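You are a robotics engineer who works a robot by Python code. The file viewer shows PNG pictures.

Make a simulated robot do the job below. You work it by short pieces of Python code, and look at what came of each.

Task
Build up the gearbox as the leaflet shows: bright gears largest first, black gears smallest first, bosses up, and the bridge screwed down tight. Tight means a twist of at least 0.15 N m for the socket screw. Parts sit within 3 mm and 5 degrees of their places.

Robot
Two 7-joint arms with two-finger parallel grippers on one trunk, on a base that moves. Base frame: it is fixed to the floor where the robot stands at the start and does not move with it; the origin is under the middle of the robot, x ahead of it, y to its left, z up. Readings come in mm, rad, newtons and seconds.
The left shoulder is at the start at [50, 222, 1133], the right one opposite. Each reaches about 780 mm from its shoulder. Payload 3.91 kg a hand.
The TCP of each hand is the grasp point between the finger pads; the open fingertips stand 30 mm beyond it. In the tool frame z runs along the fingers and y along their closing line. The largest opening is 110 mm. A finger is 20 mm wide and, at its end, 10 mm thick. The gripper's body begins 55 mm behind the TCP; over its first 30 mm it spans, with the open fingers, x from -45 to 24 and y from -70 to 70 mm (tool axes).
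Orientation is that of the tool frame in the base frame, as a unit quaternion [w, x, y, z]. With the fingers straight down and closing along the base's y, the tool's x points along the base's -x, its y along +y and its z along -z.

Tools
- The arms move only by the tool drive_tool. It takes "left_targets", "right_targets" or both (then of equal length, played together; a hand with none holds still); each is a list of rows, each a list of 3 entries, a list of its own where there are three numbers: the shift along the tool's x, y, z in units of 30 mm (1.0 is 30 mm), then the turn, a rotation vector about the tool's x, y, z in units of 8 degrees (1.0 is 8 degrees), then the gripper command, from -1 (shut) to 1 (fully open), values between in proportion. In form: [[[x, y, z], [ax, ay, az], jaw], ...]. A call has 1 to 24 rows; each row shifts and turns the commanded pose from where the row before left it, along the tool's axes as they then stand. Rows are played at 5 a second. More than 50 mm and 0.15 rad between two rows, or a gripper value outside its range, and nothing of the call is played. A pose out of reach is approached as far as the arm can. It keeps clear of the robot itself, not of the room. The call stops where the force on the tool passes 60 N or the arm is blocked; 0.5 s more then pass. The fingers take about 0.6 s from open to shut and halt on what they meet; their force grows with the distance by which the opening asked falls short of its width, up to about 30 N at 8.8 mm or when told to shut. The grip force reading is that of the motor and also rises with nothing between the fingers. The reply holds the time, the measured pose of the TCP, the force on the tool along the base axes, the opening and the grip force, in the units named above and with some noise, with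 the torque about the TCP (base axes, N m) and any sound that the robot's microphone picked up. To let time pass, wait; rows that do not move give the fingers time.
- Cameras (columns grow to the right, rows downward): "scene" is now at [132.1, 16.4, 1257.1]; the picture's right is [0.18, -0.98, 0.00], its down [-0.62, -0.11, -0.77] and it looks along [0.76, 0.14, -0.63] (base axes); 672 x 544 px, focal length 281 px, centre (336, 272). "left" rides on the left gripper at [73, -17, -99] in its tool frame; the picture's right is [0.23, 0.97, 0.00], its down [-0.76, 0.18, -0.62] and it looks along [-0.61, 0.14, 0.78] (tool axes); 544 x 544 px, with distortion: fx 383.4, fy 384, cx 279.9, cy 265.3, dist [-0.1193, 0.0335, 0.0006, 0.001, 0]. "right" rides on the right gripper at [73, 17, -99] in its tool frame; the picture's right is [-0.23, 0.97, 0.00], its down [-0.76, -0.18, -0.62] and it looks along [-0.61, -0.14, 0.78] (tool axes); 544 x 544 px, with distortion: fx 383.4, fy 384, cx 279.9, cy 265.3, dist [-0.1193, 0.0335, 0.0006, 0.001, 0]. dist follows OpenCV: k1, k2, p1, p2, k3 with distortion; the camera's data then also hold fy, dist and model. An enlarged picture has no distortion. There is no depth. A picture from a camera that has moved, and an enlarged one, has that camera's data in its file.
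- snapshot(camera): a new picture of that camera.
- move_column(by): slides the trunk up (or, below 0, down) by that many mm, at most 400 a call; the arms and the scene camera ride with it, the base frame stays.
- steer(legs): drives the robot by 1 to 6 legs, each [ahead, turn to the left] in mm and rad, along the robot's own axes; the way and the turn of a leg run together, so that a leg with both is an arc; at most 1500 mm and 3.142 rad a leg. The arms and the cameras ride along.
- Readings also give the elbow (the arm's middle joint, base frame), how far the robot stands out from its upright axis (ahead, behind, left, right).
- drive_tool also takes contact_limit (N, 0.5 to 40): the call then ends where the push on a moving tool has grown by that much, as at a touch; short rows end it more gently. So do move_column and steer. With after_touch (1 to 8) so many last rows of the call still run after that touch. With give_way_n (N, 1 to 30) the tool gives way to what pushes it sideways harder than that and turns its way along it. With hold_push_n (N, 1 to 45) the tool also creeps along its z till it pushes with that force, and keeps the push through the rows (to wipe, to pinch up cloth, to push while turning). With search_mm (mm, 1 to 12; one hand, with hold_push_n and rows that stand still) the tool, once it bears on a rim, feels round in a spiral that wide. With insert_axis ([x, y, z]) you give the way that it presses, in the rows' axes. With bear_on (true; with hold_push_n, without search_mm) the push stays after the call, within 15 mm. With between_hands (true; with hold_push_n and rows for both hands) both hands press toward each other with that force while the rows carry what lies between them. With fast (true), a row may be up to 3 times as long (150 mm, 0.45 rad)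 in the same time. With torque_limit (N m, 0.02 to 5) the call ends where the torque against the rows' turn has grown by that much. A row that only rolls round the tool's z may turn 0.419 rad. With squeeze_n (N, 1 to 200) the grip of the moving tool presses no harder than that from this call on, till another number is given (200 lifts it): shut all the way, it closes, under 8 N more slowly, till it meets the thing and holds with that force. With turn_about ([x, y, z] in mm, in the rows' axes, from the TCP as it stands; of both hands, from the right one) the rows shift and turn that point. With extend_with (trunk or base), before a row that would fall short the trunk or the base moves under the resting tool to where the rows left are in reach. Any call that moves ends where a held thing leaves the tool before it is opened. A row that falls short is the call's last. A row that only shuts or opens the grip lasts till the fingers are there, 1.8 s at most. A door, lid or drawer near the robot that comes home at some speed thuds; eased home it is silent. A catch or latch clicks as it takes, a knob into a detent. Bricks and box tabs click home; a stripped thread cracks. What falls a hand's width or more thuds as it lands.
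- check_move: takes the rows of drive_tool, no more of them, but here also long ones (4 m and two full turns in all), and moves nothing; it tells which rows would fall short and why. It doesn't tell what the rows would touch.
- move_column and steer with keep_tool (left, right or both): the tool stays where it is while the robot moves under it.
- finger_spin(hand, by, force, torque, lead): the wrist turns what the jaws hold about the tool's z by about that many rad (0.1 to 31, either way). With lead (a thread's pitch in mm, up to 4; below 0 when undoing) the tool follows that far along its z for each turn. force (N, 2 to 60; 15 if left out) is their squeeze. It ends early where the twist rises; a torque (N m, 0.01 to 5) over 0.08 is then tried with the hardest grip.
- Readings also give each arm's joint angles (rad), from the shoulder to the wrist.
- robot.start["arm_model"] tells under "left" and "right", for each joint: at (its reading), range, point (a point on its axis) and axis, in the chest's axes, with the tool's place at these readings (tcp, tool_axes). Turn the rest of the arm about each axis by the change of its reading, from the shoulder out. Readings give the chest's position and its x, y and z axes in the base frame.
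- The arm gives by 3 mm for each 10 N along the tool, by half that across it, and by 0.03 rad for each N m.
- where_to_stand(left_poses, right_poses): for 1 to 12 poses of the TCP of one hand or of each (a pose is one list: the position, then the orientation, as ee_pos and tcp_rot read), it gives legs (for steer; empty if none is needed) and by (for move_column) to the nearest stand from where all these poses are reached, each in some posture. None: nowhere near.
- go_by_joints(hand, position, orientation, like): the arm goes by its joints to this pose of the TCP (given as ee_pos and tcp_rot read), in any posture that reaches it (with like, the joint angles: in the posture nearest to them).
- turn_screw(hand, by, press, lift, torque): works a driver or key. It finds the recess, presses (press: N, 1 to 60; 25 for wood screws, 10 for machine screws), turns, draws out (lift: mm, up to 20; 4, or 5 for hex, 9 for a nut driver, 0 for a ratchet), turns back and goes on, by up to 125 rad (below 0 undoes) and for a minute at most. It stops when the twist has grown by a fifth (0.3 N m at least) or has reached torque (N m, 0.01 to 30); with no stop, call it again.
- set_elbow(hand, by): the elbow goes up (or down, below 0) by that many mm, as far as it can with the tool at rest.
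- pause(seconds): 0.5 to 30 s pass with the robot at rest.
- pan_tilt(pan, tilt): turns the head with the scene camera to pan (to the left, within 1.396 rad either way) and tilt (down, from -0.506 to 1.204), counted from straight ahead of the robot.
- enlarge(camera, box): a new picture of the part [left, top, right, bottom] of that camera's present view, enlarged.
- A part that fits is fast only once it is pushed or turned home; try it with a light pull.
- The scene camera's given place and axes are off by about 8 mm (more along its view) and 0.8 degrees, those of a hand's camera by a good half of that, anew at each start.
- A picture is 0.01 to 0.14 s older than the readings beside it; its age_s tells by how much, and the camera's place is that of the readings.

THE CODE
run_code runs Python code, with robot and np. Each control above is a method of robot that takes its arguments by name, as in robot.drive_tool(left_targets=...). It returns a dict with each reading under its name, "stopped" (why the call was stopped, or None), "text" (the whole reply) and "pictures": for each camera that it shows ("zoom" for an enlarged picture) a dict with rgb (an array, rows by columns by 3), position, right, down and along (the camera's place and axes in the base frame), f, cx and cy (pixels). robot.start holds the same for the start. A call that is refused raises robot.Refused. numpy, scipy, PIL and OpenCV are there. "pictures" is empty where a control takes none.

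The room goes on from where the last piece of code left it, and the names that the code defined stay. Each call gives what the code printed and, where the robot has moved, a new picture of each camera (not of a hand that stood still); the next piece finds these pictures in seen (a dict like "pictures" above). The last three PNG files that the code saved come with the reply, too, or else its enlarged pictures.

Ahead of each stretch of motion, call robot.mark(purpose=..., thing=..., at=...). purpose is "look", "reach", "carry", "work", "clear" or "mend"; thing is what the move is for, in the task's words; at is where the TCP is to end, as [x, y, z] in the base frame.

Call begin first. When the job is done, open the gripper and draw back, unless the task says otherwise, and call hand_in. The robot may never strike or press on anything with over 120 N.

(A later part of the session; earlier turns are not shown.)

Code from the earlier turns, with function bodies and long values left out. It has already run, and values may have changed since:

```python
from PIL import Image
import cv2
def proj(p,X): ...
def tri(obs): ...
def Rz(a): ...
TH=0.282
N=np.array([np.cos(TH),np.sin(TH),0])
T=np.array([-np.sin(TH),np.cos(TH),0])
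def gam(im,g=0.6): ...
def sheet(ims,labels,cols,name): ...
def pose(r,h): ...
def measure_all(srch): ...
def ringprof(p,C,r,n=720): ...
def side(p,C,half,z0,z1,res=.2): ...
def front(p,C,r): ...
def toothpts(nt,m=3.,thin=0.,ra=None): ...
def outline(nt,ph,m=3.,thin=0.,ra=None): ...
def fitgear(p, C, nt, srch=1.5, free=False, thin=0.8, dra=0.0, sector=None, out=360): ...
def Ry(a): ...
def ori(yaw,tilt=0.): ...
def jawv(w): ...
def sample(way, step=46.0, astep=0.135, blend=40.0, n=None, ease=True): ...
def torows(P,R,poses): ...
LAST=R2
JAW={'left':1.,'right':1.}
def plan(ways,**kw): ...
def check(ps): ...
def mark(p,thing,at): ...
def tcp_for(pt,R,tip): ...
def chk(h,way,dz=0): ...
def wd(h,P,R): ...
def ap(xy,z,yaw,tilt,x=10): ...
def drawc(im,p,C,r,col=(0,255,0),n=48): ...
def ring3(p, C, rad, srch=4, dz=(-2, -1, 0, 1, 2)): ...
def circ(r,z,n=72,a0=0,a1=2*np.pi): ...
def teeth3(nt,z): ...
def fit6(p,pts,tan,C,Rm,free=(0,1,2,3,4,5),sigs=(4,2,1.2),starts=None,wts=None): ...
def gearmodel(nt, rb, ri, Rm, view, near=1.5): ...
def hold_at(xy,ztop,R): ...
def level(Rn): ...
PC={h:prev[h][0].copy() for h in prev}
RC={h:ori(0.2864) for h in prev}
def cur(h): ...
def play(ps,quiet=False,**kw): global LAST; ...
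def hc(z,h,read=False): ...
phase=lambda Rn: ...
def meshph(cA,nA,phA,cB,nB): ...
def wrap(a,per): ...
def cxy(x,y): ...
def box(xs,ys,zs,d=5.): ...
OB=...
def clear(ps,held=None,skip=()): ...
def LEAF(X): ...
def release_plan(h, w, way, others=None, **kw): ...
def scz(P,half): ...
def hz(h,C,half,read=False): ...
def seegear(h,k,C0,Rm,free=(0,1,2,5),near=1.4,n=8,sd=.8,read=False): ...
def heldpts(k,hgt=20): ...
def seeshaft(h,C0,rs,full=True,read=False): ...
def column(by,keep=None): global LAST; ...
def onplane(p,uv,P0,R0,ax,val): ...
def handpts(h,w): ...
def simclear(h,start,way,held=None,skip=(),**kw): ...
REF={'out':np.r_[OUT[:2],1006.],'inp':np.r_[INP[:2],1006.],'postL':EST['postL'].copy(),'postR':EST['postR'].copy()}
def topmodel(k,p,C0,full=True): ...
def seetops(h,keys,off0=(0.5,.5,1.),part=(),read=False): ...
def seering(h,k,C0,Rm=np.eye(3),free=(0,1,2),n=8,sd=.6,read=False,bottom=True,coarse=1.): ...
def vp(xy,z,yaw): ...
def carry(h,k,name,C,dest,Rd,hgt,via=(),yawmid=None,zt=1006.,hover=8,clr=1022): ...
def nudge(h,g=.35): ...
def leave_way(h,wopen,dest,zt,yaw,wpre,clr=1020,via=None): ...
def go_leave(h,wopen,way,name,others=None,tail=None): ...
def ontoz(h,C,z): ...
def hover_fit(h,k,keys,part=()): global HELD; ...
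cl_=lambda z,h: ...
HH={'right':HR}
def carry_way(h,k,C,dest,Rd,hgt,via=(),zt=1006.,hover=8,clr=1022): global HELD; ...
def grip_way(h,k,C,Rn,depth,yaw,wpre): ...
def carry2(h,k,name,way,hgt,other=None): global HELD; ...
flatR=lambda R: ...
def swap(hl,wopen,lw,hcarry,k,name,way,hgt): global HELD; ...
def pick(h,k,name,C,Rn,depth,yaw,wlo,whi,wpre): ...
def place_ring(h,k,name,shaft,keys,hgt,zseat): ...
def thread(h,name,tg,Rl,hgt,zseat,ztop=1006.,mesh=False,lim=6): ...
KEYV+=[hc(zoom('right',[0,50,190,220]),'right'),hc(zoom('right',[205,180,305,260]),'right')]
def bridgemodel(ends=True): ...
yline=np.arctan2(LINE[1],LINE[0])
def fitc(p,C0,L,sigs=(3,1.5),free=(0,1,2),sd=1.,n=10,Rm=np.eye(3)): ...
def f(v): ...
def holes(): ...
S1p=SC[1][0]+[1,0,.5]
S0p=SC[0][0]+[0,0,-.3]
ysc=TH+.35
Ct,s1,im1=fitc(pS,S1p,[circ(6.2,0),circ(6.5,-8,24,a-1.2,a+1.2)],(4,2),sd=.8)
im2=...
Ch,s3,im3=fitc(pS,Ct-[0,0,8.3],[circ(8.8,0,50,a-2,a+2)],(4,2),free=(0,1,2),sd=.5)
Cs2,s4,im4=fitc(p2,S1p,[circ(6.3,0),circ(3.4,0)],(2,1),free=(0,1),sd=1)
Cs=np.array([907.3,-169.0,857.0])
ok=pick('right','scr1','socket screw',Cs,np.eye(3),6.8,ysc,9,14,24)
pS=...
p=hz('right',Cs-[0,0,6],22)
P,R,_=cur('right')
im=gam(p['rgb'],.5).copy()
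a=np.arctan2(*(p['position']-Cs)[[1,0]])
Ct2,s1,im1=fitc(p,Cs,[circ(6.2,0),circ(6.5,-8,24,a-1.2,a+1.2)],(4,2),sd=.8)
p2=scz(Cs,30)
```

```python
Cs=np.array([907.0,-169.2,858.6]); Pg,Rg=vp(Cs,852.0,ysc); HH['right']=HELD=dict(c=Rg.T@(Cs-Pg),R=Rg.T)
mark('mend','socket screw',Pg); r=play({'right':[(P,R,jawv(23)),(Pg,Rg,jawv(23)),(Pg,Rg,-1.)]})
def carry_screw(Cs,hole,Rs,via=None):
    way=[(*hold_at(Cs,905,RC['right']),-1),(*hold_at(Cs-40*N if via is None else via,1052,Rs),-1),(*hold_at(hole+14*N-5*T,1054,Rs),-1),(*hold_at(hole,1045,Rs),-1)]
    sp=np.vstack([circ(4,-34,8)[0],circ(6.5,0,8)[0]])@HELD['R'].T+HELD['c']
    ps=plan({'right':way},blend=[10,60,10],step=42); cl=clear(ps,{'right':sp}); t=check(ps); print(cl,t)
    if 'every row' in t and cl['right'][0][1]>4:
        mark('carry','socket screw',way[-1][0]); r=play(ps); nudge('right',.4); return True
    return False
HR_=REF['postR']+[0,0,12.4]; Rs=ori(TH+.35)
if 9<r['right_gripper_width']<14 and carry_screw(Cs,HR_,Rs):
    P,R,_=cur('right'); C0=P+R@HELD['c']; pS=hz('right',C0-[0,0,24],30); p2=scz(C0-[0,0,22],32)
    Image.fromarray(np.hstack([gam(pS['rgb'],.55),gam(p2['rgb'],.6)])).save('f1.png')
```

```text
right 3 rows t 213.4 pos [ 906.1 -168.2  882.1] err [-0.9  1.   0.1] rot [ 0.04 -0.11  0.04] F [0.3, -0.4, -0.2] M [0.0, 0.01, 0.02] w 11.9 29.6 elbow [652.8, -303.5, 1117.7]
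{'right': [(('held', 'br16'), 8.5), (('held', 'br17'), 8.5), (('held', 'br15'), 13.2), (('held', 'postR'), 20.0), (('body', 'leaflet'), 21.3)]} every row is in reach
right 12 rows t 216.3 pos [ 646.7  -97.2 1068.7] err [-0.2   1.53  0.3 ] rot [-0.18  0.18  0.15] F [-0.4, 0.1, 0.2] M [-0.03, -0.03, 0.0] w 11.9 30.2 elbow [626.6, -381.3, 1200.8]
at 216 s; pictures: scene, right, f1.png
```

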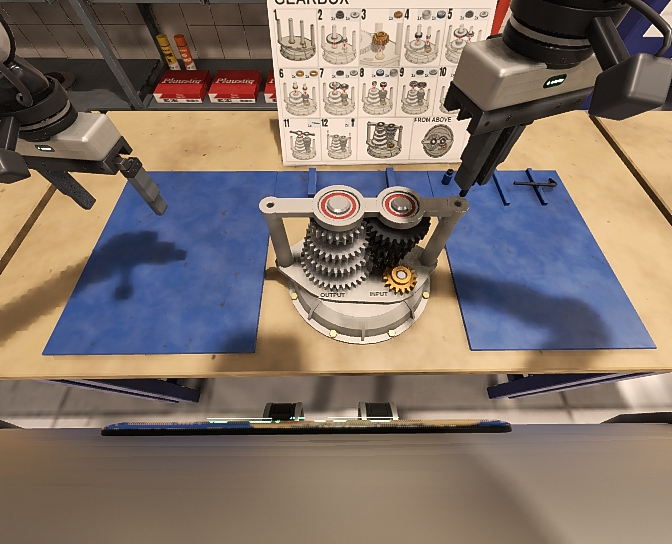

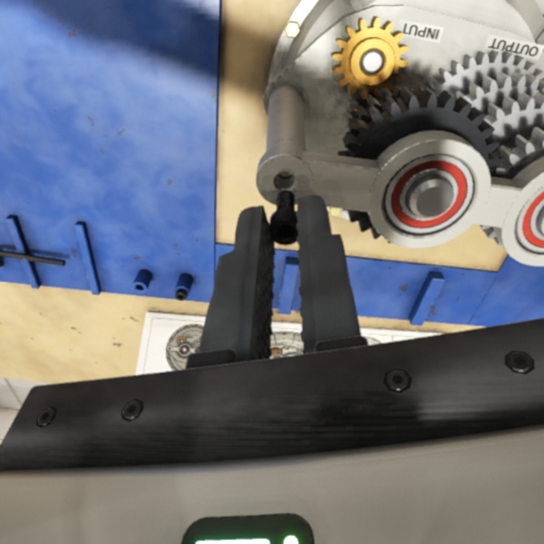

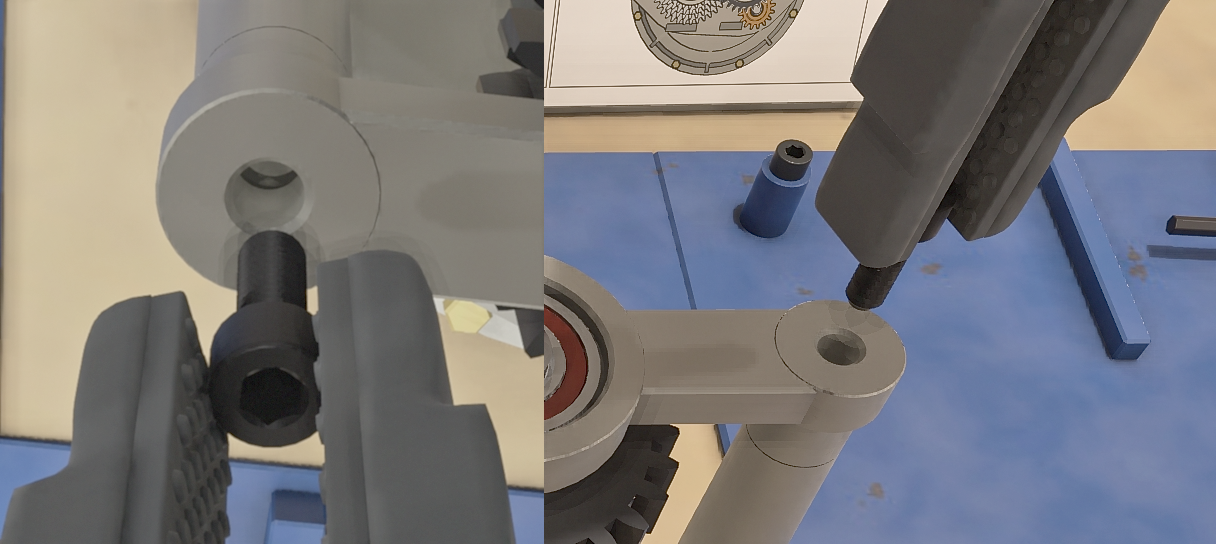

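```python
def lines(rs,z0,z1,p,C,n=14):
    v=p['position']-C; a=np.arctan2(v[1],v[0]); b=np.arccos(rs/np.hypot(v[0],v[1])); zz=np.linspace(z0,z1,n)
    return [(np.c_[rs*np.cos(a+sg*b)+0*zz,rs*np.sin(a+sg*b)+0*zz,zz],np.tile([0,0,1.],(n,1))) for sg in (-1,1)],a
def screw_vs_hole(hole,C0,Ls=20.,a0=0):
    ph=hz('right',C0-[0,0,24],30); pc=scz(C0-[0,0,22],32); ims=[]; rays=[]
    for p_ in (ph,pc):
        Ch,s1,im=fitc(p_,hole,[circ(13.8,0,40,a0-1.6,a0+1.6),circ(5.2,0)],(4,2),free=(0,1),sd=1.,Rm=Rz(yline)); ims.append(cv2.resize(im,(544,544)) if im.shape[1]==544 else im[:,64:608])
        T0=C0-[0,0,8+Ls]+np.r_[(Ch-hole)[:2],0]*(p_ is pc); L,a=lines(3.9,1.5,9,p_,T0); L.append(circ(3.6,.4,20,a-1.2,a+1.2))
        Ct,s2,im=fitc(p_,T0,L,(4,2),free=(0,1),sd=1.5,n=20); ims.append(cv2.resize(im,(544,544)) if im.shape[1]==544 else im[:,64:608])
        d=Ct-p_['position']; rays.append((p_['position']-(Ch-hole),d/np.linalg.norm(d))); print(' hole off',Ch-hole,'tip',Ct-Ch,round(s1,2),round(s2,2))
        if p_ is ph: offh=Ch-hole
    A=sum(np.eye(3)-np.outer(d,d) for o,d in rays); X=np.linalg.solve(A,sum((np.eye(3)-np.outer(d,d))@o for o,d in rays))
    a=np.arctan2(*(ph['position']-C0)[[1,0]]); Chd,s3,im=fitc(ph,C0,[circ(6.2,0),circ(6.5,-8,24,a-1.,a+1.)],(3,1.5),sd=.6); ims.append(im)
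    print('tip - hole',X-hole,'miss',[round(float(np.linalg.norm(np.cross(X-o,d))),2) for o,d in rays],'head',Chd-C0,'head - hole',Chd-offh-hole)
    sheet(ims,['hole','tip','hole','tip','head'],3,'f1.png'); return X-hole,Chd-offh-hole
e,eh=screw_vs_hole(HR_,C0)
```

```text
hole off [0.52 0.39 0.  ] tip [-0.75  0.12 15.28] 0.42 0.81
 hole off [ 0.24 -0.21  0.  ] tip [-1.04  1.47 15.28] 0.52 0.87
tip - hole [ 0.35  0.76 13.69] miss [0.37, 0.37] head [ 1.14  0.52 -1.33] head - hole [ 0.51  0.72 41.96]
at 216 s; pictures: f1.png
```

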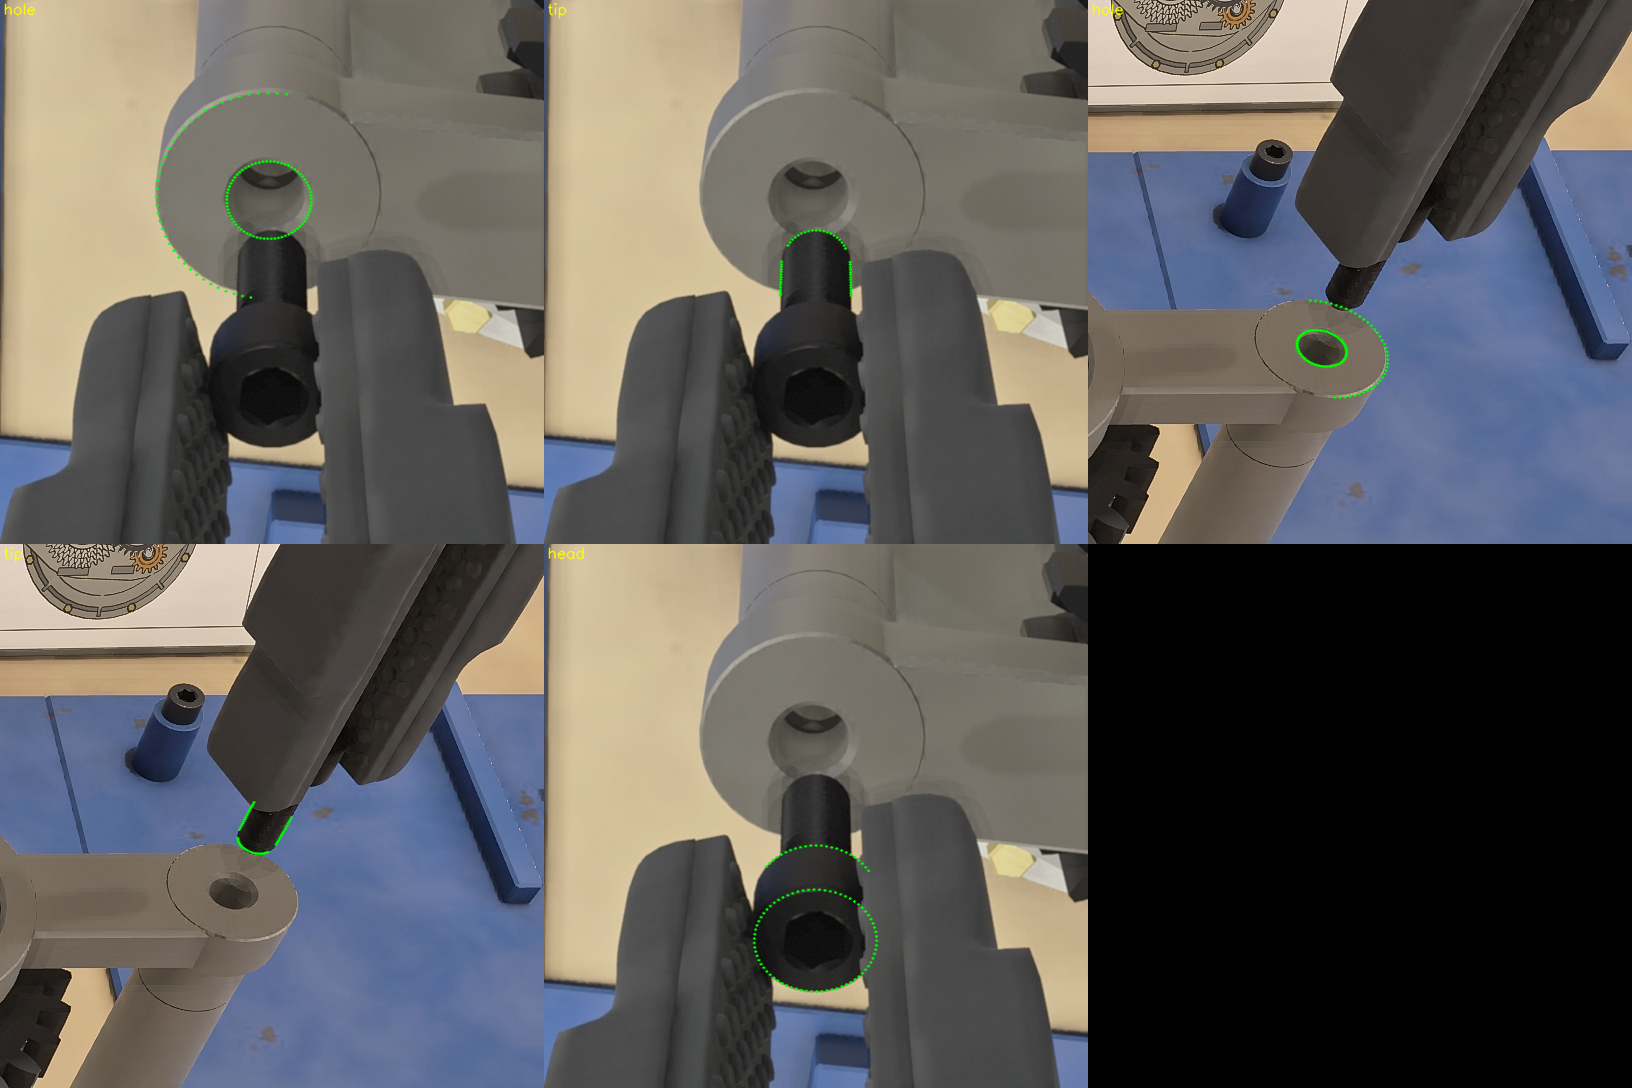

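```python
P,R,_=cur('right'); dxy=np.array([-.45,-.55,0]); z0=LAST['right_ee_pos'][2]
rows=[(P+dxy-[0,0,d],R,-1) for d in (5,10,14.5,19,23.5,27,30.5)]
mark('carry','socket screw',P+dxy-[0,0,27]); r=play({'right':rows},contact_limit=4); print('went down',z0-r['right_ee_pos'][2])
if r['stopped']: PC['right']=np.r_[(P+dxy)[:2],r['right_ee_pos'][2]]; RC['right']=R
def lookscrew(k):
    pc=scz(REF[k]+[0,0,22],26); ph=hz('right',REF[k]+[0,0,24],26)
    Image.fromarray(np.hstack([gam(ph['rgb'],.55),gam(pc['rgb'],.6)])).save('f1.png'); return ph,pc
ph,pc=lookscrew('postR')
```

```text
right 7 rows t 218.4 pos [ 645.   -98.1 1040.6] err [-1.37  0.57  2.58] rot [-0.11  0.11  0.09] F [-0.2, 0.0, 0.8] M [-0.02, -0.02, 0.01] w 11.9 30.2 elbow [625.4, -385.5, 1191.3]
STOPPED stopped in row 7 (right hand): the force on the tool changed by as much as was asked; the commanded pose now lies on the row's line, as far along as the tool got
["stopped in row 7 (right hand): the force on the tool changed by as much as was asked; the commanded pose now lies on the row's line, as far along as the tool got"]
went down 28.100000000000136
at 218 s; pictures: scene, right, f1.png
```

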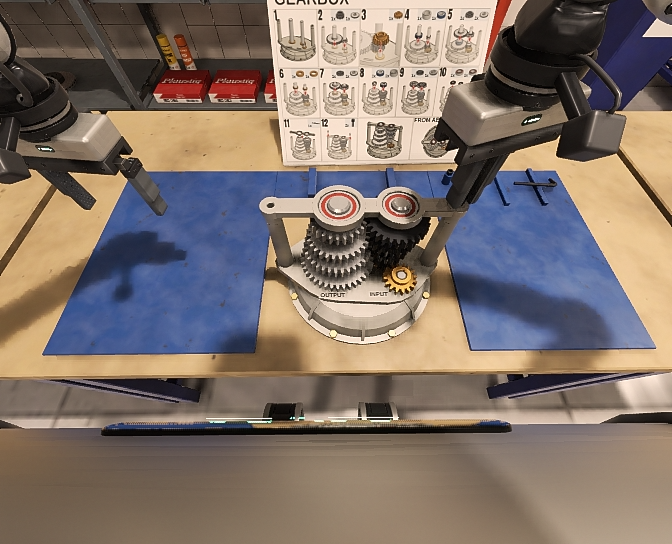

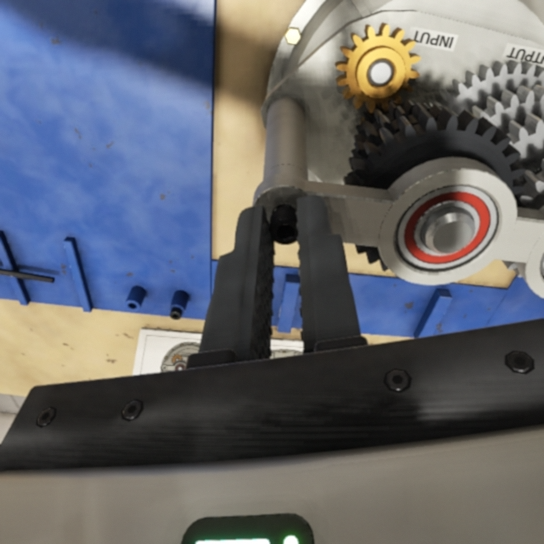

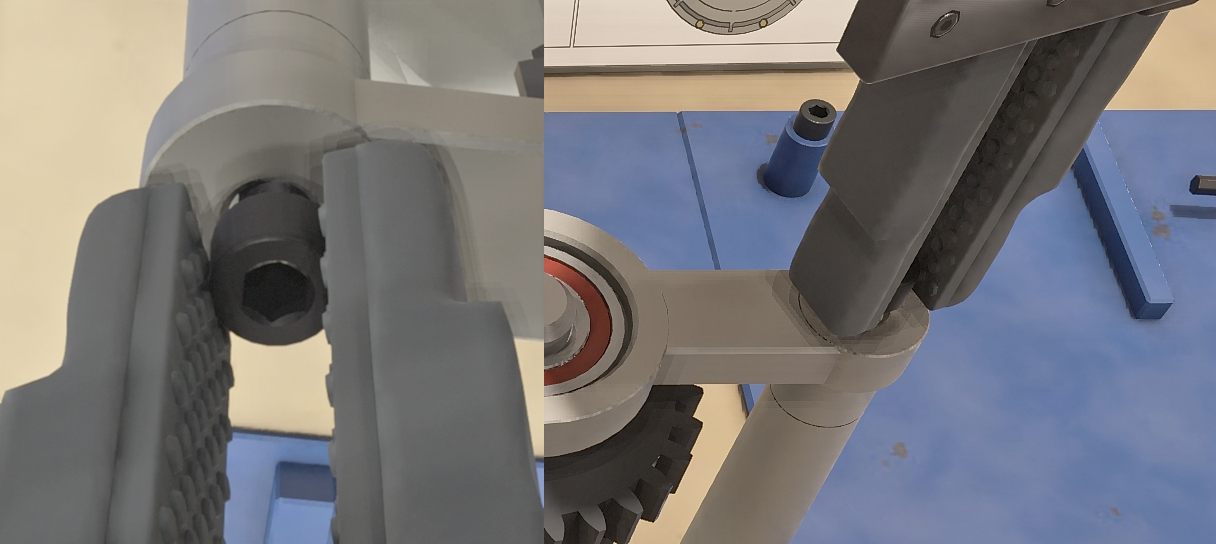

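```python
def spin(by,**kw):
    global LAST
    r=robot.finger_spin(hand='right',by=by,**kw); LAST=r; P,R=pose(r,'right'); PC['right'],RC['right']=P,R; JAW['right']=jawv(r['right_gripper_width'])
    print('t',r['time_s'],P,'yaw',round(np.degrees(np.arctan2(-R[1,0],-R[0,0])),1),'tilt',np.degrees(R[:2,2]),'F',r['right_contact_force'],'M',r['right_torque'],'w',r['right_gripper_width'],r['right_joint angles'])
    print([l for l in r['text'].split('\n') if not any(l.startswith(a) for a in ('time_s','left_','right_','trunk travel','robot x','stands out','chest ','head pan','left joints allow'))],r['stopped'])
    return r
mark('work','socket screw',PC['right']-[0,0,5]); r=spin(25.,lead=1.25,force=15)
robot.snapshot(camera='right'); seen['right']=robot.snapshot(camera='right')['pictures']['right']; seen['scene']=robot.snapshot(camera='scene')['pictures']['scene']
ph,pc=lookscrew('postR')
```

```text
t 282.9 [ 644.8  -98.5 1039. ] yaw -64.2 tilt [-0.04  0.16] F [-0.5, -0.6, -0.1] M [-0.03, 0.02, 0.02] w 20.8 [1.267, 0.747, -0.977, 2.128, 1.578, -2.009, 2.724]
['fingers rolled: 20.595', 'strokes: 8'] None
at 283 s; pictures: scene, right, f1.png
```

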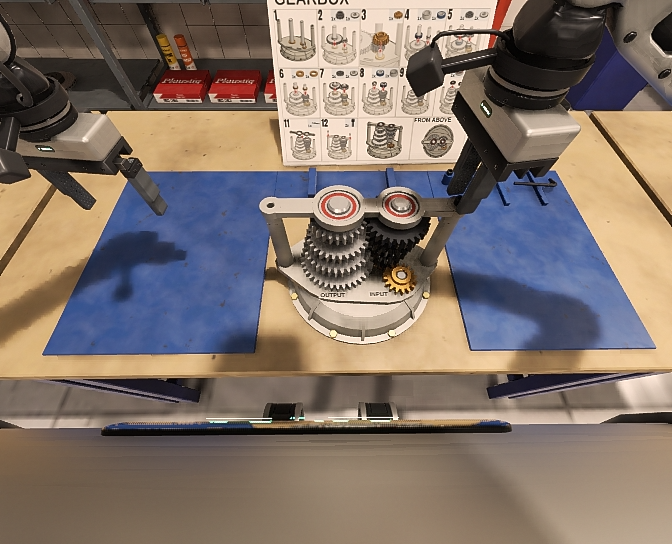

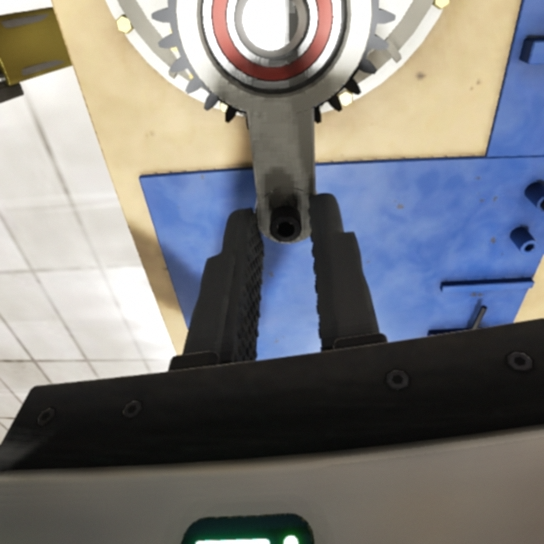

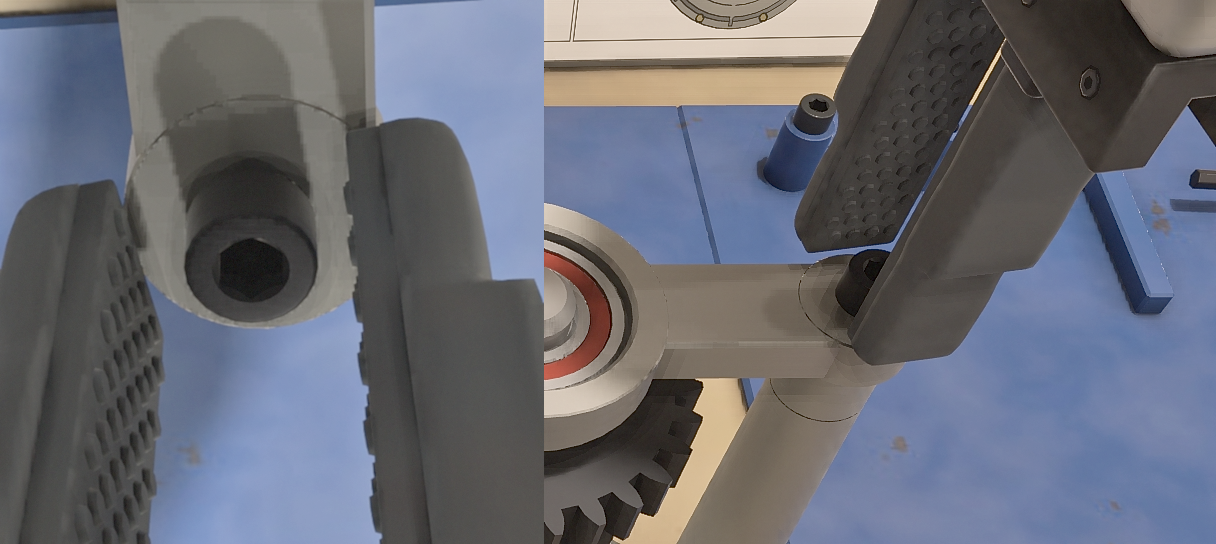

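```python
def headgap(k,z0=3.,show=True):
    hole=REF[k]+[0,0,12.4]; a0=0 if k=='postR' else np.pi; ph=hz('right',REF[k]+[0,0,20],24); ims=[]
    Ch,s1,im=fitc(ph,hole,[circ(13.8,0,60)],(4,2),free=(0,1),sd=1.2,n=14); ims.append(im)
    a=np.arctan2(*(ph['position']-hole)[[1,0]]); v=ph['position']-hole; v/=np.linalg.norm(v)
    best=None
    for g in (0,1.5,3,4.5,6):
        Ct,s2,im=fitc(ph,Ch+[0,0,8+g],[circ(6.25,0),circ(6.5,-8,24,a-1.,a+1.)],(3,1.5),sd=.4,n=3)
        if best is None or s2>best[1]: best=(Ct,s2,im)
    Ct=best[0]; ims.append(best[2]); o,d=ph['position'],Ct-ph['position']; f_=((Ch-o)[:2]@d[:2])/(d[:2]@d[:2]); X=o+f_*d
    P,R,_=cur('right'); print('hole off',Ch-hole,'head by scale',Ct-Ch,'on axis',X-Ch,'gap',round(X[2]-Ch[2]-8,2),'tips over bridge',round(P[2]-30-Ch[2],2),'tool axis - hole',(P+R@[0,0,26]-Ch)[:2])
    if show: sheet(ims,['hole','head'],2,'f2.png')
    return X[2]-Ch[2]-8,Ch
g,Ch=headgap('postR')
```

```text
hole off [-1.02 -1.14  0.  ] head by scale [-1.53  3.66 15.13] on axis [-0.65 -0.15  9.21] gap 1.21 tips over bridge 7.16 tool axis - hole [-1.09  1.44]
at 283 s; pictures: f2.png
```

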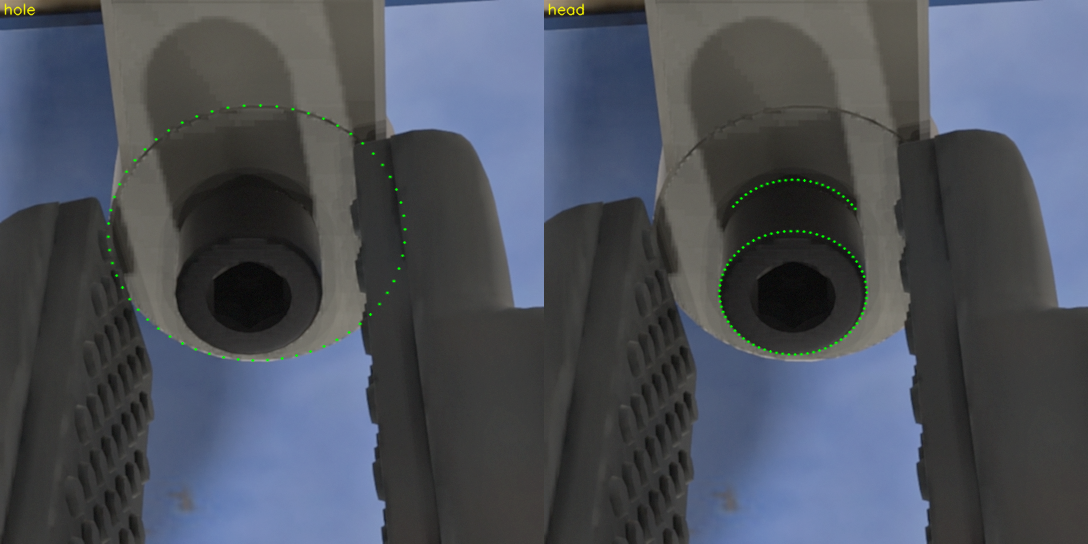

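```python
P,R,_=cur('right'); R=flatR(R); OB['headR']=(*REF['postR'][:2],6.5,1012.5); OB.pop('scr1',None); OB['hold1']=(907,-169,9,850.5)
ys0=TH-.2; Pd,Rd=vp(S0p,858.5+26,ys0)
lw=[(np.r_[P[:2],1060],R,jawv(24)),(np.r_[cxy(470,-215),1050],ori(-.5),jawv(28)),(Pd+[0,0,45],Rd,jawv(30)),(Pd,Rd,jawv(30))]
ps=plan({'right':lw},blend=[10,60,30]); cl=clear(ps); t=check(ps); print(cl,t)
if 'every row' in t and cl['right'][0][1]>2:
    mark('reach','second socket screw',Pd); r=play(ps); nudge('right',.5)
    pS=hz('right',S0p-[0,0,10],26); a=np.arctan2(*(pS['position']-S0p)[[1,0]])
    Ct,s1,im1=fitc(pS,S0p+[0,0,1.5],[circ(6.2,0),circ(6.5,-8,24,a-1.2,a+1.2)],(4,2),sd=.8); print('head',Ct,s1)
    p2=scz(S0p,30); Cs2,s4,im4=fitc(p2,S0p,[circ(6.3,0),circ(3.4,0)],(2,1),free=(0,1),sd=1); print(tri([(pS,*proj(pS,Ct)[0]),(p2,*proj(p2,Cs2)[0])]))
    pc=scz(REF['postR']+[0,0,18],22)
    Image.fromarray(np.hstack([im1,gam(pc['rgb'],.6)])).save('f1.png')
```

```text
{'right': [(('finger', 'headR'), 2.9), (('finger', 'br17'), 10.7), (('finger', 'br16'), 10.7), (('finger', 'br15'), 11.2), (('finger', 'br14'), 19.6)]} every row is in reach
right 12 rows t 285.8 pos [ 892.9 -119.7  914.3] err [ 0.07  0.67 -0.2 ] rot [ 0.12 -0.11  0.  ] F [0.0, -0.2, -0.5] M [0.02, 0.02, 0.0] w 29.1 0.0 elbow [656.0, -284.0, 1123.0]
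head [ 891.96 -121.12  857.28] 0.4328815272382436
(array([ 892.25, -121.05,  856.78]), [0.1, 0.1])
at 286 s; pictures: scene, right, f1.png
```

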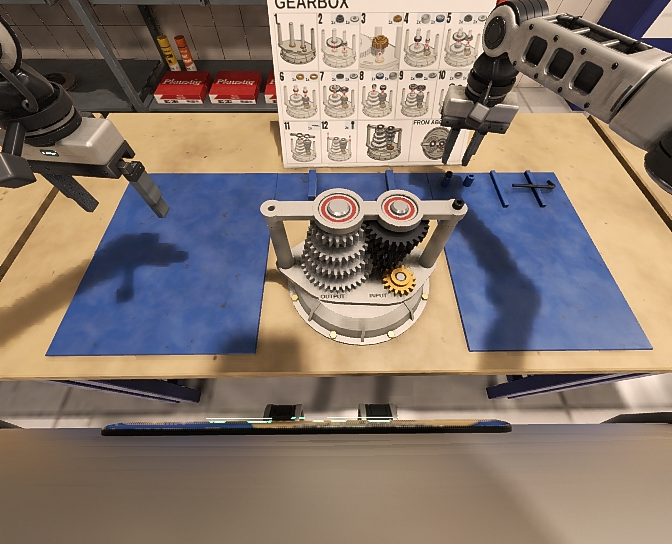

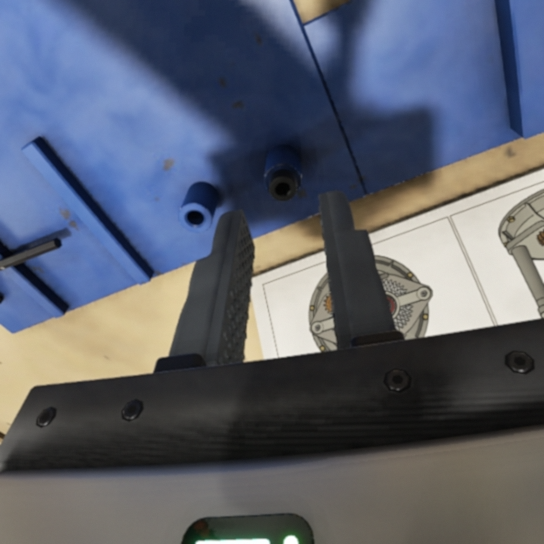

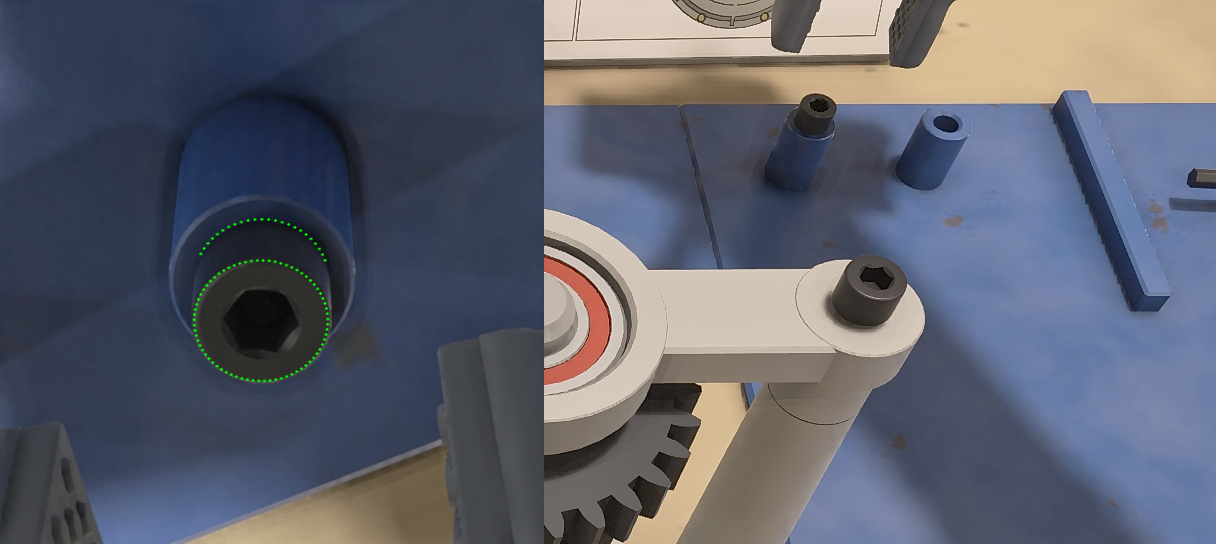

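```python
def scenegap(k):
    hole=REF[k]+[0,0,12.4]; a0=0 if k=='postR' else np.pi; pc=scz(REF[k]+[0,0,18],22); a=np.arctan2(*(pc['position']-hole)[[1,0]])
    Ch,s1,im1=fitc(pc,hole,[circ(13.8,0,50,a0-2.6,a0+2.6)],(3,1.5),free=(0,1),sd=.8,Rm=Rz(yline)); best=None
    for g in (0,1,2,3,4.5,6):
        Ct,s2,im=fitc(pc,Ch+[0,0,8+g],[circ(6.2,0),circ(6.5,-7.8,30,a-1.3,a+1.3),circ(3.5,0,24)],(2,1),sd=.3,n=2,free=(0,1))
        if best is None or s2>best[1]: best=(Ct,s2,im)
    Ct=best[0]; o,d=pc['position'],Ct-pc['position']; f_=((Ch-o)[:2]@d[:2])/(d[:2]@d[:2]); X=o+f_*d
    print(k,'end off',Ch-hole,'head',X-Ch,'gap',round(X[2]-Ch[2]-8,2)); return np.hstack([im1[:,64:608],best[2][:,64:608]])
Image.fromarray(scenegap('postR')).save('f2.png')
Cs=np.array([892.0,-121.1,857.5]); OB.pop('scr0'); OB['hold0']=(892,-121,9,849)
Pg,Rg=vp(Cs,851.3,ys0); HH['right']=HELD=dict(c=Rg.T@(Cs-Pg),R=Rg.T)
psg=plan({'right':[(Pg,Rg,jawv(24))]},step=14); psg['right']+=[(Pg,Rg,-1.)]
mark('reach','second socket screw',Pg); r=play(psg)
HL_=REF['postL']+[0,0,12.4]; Rs=ori(TH+.35)
if 9<r['right_gripper_width']<14 and carry_screw(Cs,HL_,Rs,via=Cs-55*N+40*T):
    P,R,_=cur('right'); C0=P+R@HELD['c']; e,eh=screw_vs_hole(HL_,C0,a0=np.pi)
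```

```text
postR end off [ 0.24 -0.08  0.  ] head [-0.01 -0.04  9.27] gap 1.27
right 5 rows t 287.5 pos [ 893.3 -119.8  880.2] err [ 1.3  1.3 -1.1] rot [ 0.12 -0.11  0.  ] F [-0.2, -0.2, 0.0] M [0.01, -0.01, 0.0] w 11.6 29.9 elbow [654.8, -278.9, 1103.7]
{'right': [(('held', 'hold0'), -5.1), (('finger', 'hold0'), 7.0), (('held', 'br0'), 8.5), (('held', 'br1'), 8.5), (('held', 'br2'), 13.2)]} every row is in reach
at 288 s; pictures: scene, right, f2.png
```

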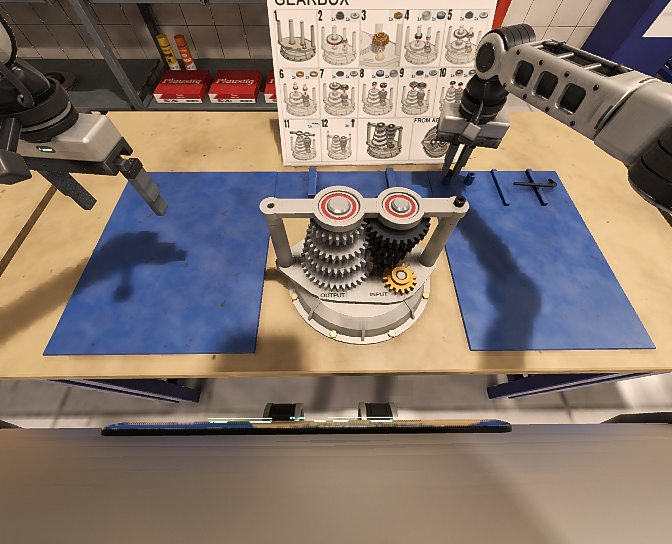

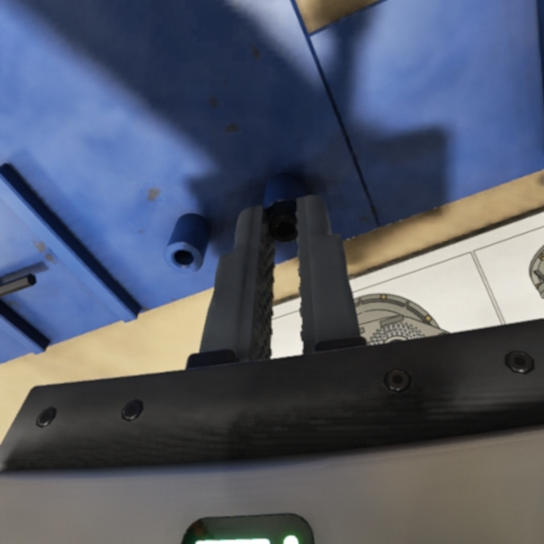

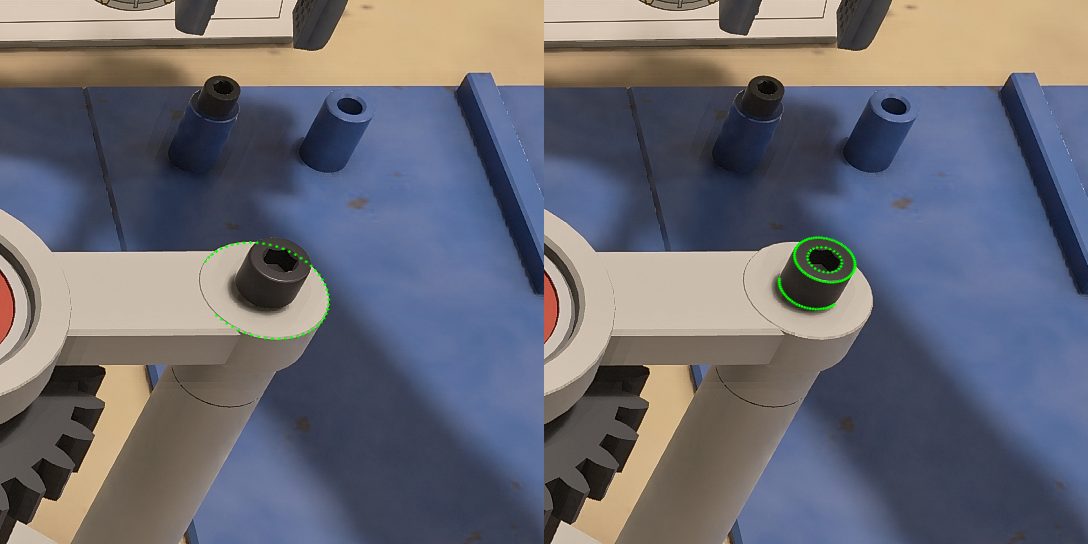

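```python
h0=OB.pop('hold0')
if carry_screw(Cs,HL_,Rs,via=Cs-55*N+40*T):
    OB['hold0']=h0; P,R,_=cur('right'); C0=P+R@HELD['c']; e,eh=screw_vs_hole(HL_,C0,a0=np.pi); print(LAST['right_joint angles'])
```

```text
{'right': [(('held', 'br0'), 8.5), (('held', 'br1'), 8.5), (('held', 'br2'), 13.2), (('held', 'postL'), 20.0), (('held', 'br3'), 20.6)]} every row is in reach
right 15 rows t 291.0 pos [ 578.8  129.1 1068.9] err [0.78 0.58 0.1 ] rot [-0.22 -0.07 -0.21] F [1.0, 0.0, 0.1] M [0.01, 0.03, 0.01] w 11.6 29.6 elbow [643.7, -148.9, 1219.5]
 hole off [0.18 0.41 0.  ] tip [-0.79 -0.89 15.18] 0.34 0.79
 hole off [ 0.5 -0.2  0. ] tip [-1.64 -1.56 15.18] 0.43 0.86
tip - hole [ 0.2  -0.4  13.07] miss [0.07, 0.07] head [ 0.84  0.09 -2.03] head - hole [ 0.99 -0.13 41.15]
[1.745, 0.038, -1.447, 1.604, 1.751, -1.698, 1.244]
at 291 s; pictures: scene, right, f1.png
```

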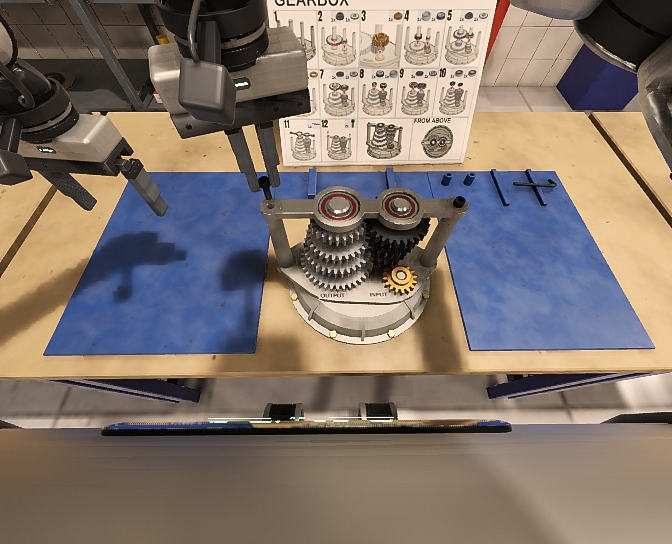

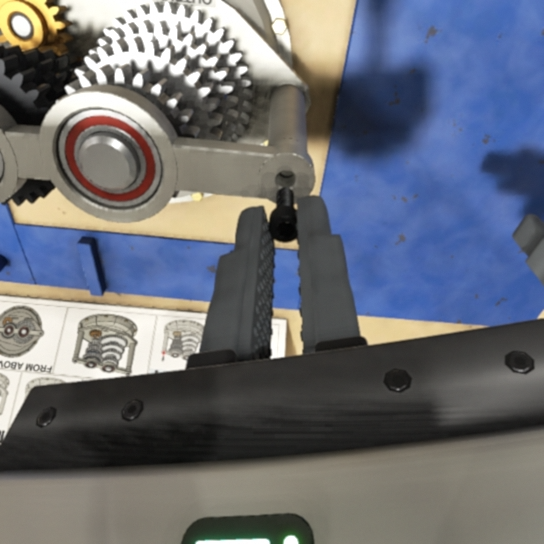

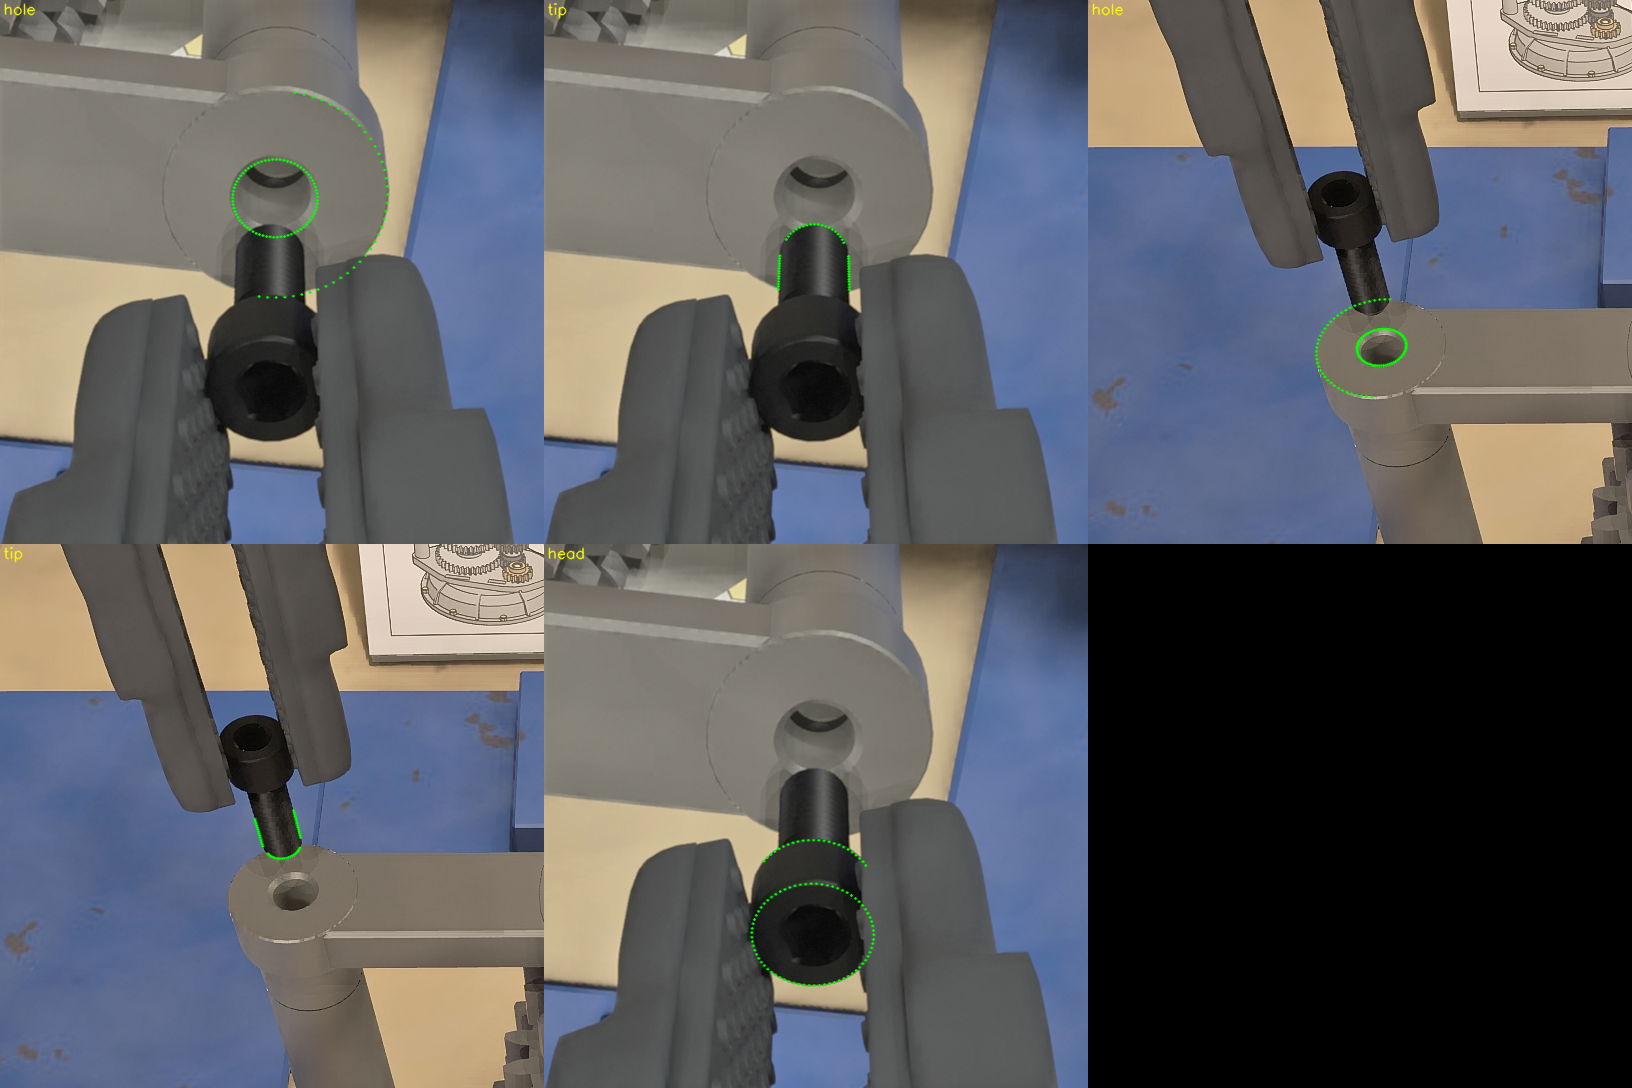

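```python
P,R,_=cur('right'); dxy=np.array([-.4,.55,0]); z0=LAST['right_ee_pos'][2]
rows=[(P+dxy-[0,0,d],R,-1) for d in (5,10,14.5,19,23.5,27,30.5)]
mark('carry','second socket screw',P+dxy-[0,0,27]); r=play({'right':rows},contact_limit=4); dn=z0-r['right_ee_pos'][2]; print('went down',dn)
if r['stopped']: PC['right']=np.r_[(P+dxy)[:2],r['right_ee_pos'][2]]; RC['right']=R
def snap():
    for c in ('right','scene'): seen[c]=robot.snapshot(camera=c)['pictures'][c]
if r['stopped'] and 25<dn<30:
    mark('work','second socket screw',PC['right']-[0,0,5]); r=spin(31.,lead=1.25,force=15); snap()
ph,pc=lookscrew('postL')
```

```text
right 7 rows t 293.1 pos [ 579.   129.5 1040.7] err [1.07 0.2  2.36] rot [-0.13 -0.04 -0.02] F [0.3, 0.2, 0.4] M [-0.01, 0.0, -0.06] w 11.6 29.5 elbow [651.5, -149.3, 1202.7]
STOPPED stopped in row 7 (right hand): the force on the tool changed by as much as was asked; the commanded pose now lies on the row's line, as far along as the tool got
["stopped in row 7 (right hand): the force on the tool changed by as much as was asked; the commanded pose now lies on the row's line, as far along as the tool got"]
went down 28.200000000000045
t 357.0 [ 578.6  128.5 1034.7] yaw -44.7 tilt [-0.27  0.24] F [-0.1, -0.1, 0.0] M [0.0, 0.02, -0.05] w 20.3 [1.333, -0.038, -1.14, 1.642, 1.347, -2.009, 2.644]
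['fingers rolled: 20.246', 'strokes: 7'] None
at 357 s; pictures: scene, right, f1.png
```

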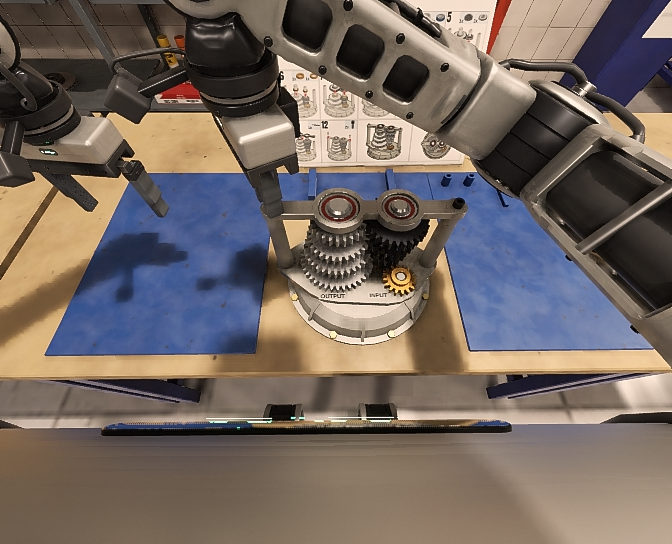

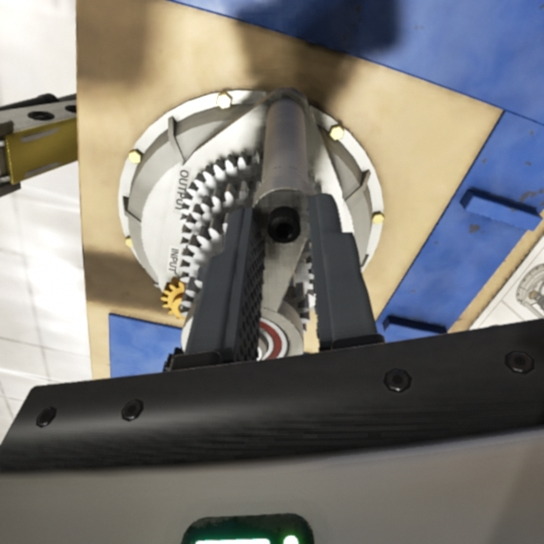

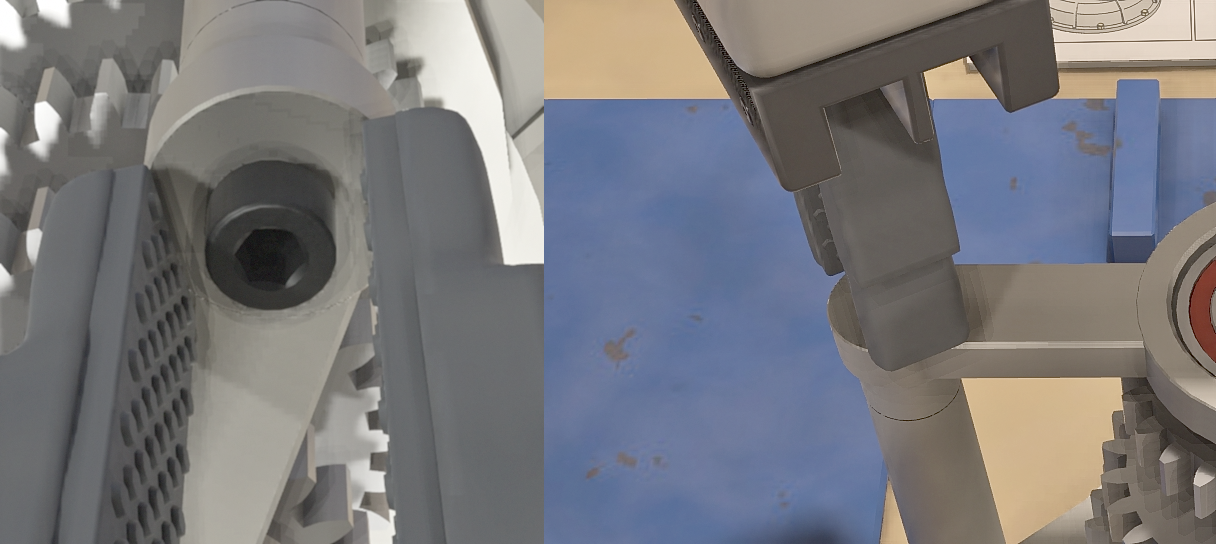

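```python
g,Ch=headgap('postL'); print(LAST['text'])
```

```text
hole off [0.58 0.13 0.  ] head by scale [-1.12  0.72 10.38] on axis [-0.48 -0.3   8.56] gap 0.56 tips over bridge 2.84 tool axis - hole [-0.13 -0.05]
time_s: 357.0
left_ee_pos: [556.0, 360.0, 980.3]
left_tcp_rot: [-0.002, -0.09, 0.996, -0.003]
left_contact_force: [0.0, 0.9, 0.5]
left_mean force: [-0.22, -0.29, -0.02]
left_torque: [0.0, 0.01, 0.02]
left_gripper_width: 100.7
left_grip_force: 0.0
left_joint angles: [1.707, 1.173, -1.726, 1.96, -1.527, 1.524, -2.466]
left_elbow: [290.6, 483.2, 1180.4]
right_ee_pos: [578.6, 128.5, 1034.7]
right_tcp_rot: [-0.003, 0.38, 0.925, 0.001]
right_contact_force: [-0.1, -0.1, 0.0]
right_mean force: [-0.15, -0.09, -0.18]
right_torque: [0.0, 0.02, -0.05]
right_gripper_width: 20.3
right_grip_force: 0.1
right_joint angles: [1.333, -0.038, -1.14, 1.642, 1.347, -2.009, 2.644]
right_elbow: [636.7, -126.8, 1105.4]
trunk travel left (down, up): [-408.0, 75.0]
robot x, y, heading: [256.5, -41.3, 0.289]
stands out: [449.0, 293.0, 554.0, 293.0]
chest position: [255.2, -40.8, 1168.0]
chest axes: [[0.9592, 0.2827, 0.0], [-0.2827, 0.9592, 0.0], [0.0, 0.0, 1.0]]
head pan, tilt: [0.0, 1.079]
fingers rolled: 20.246
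strokes: 7
at 357 s; pictures: f2.png
```

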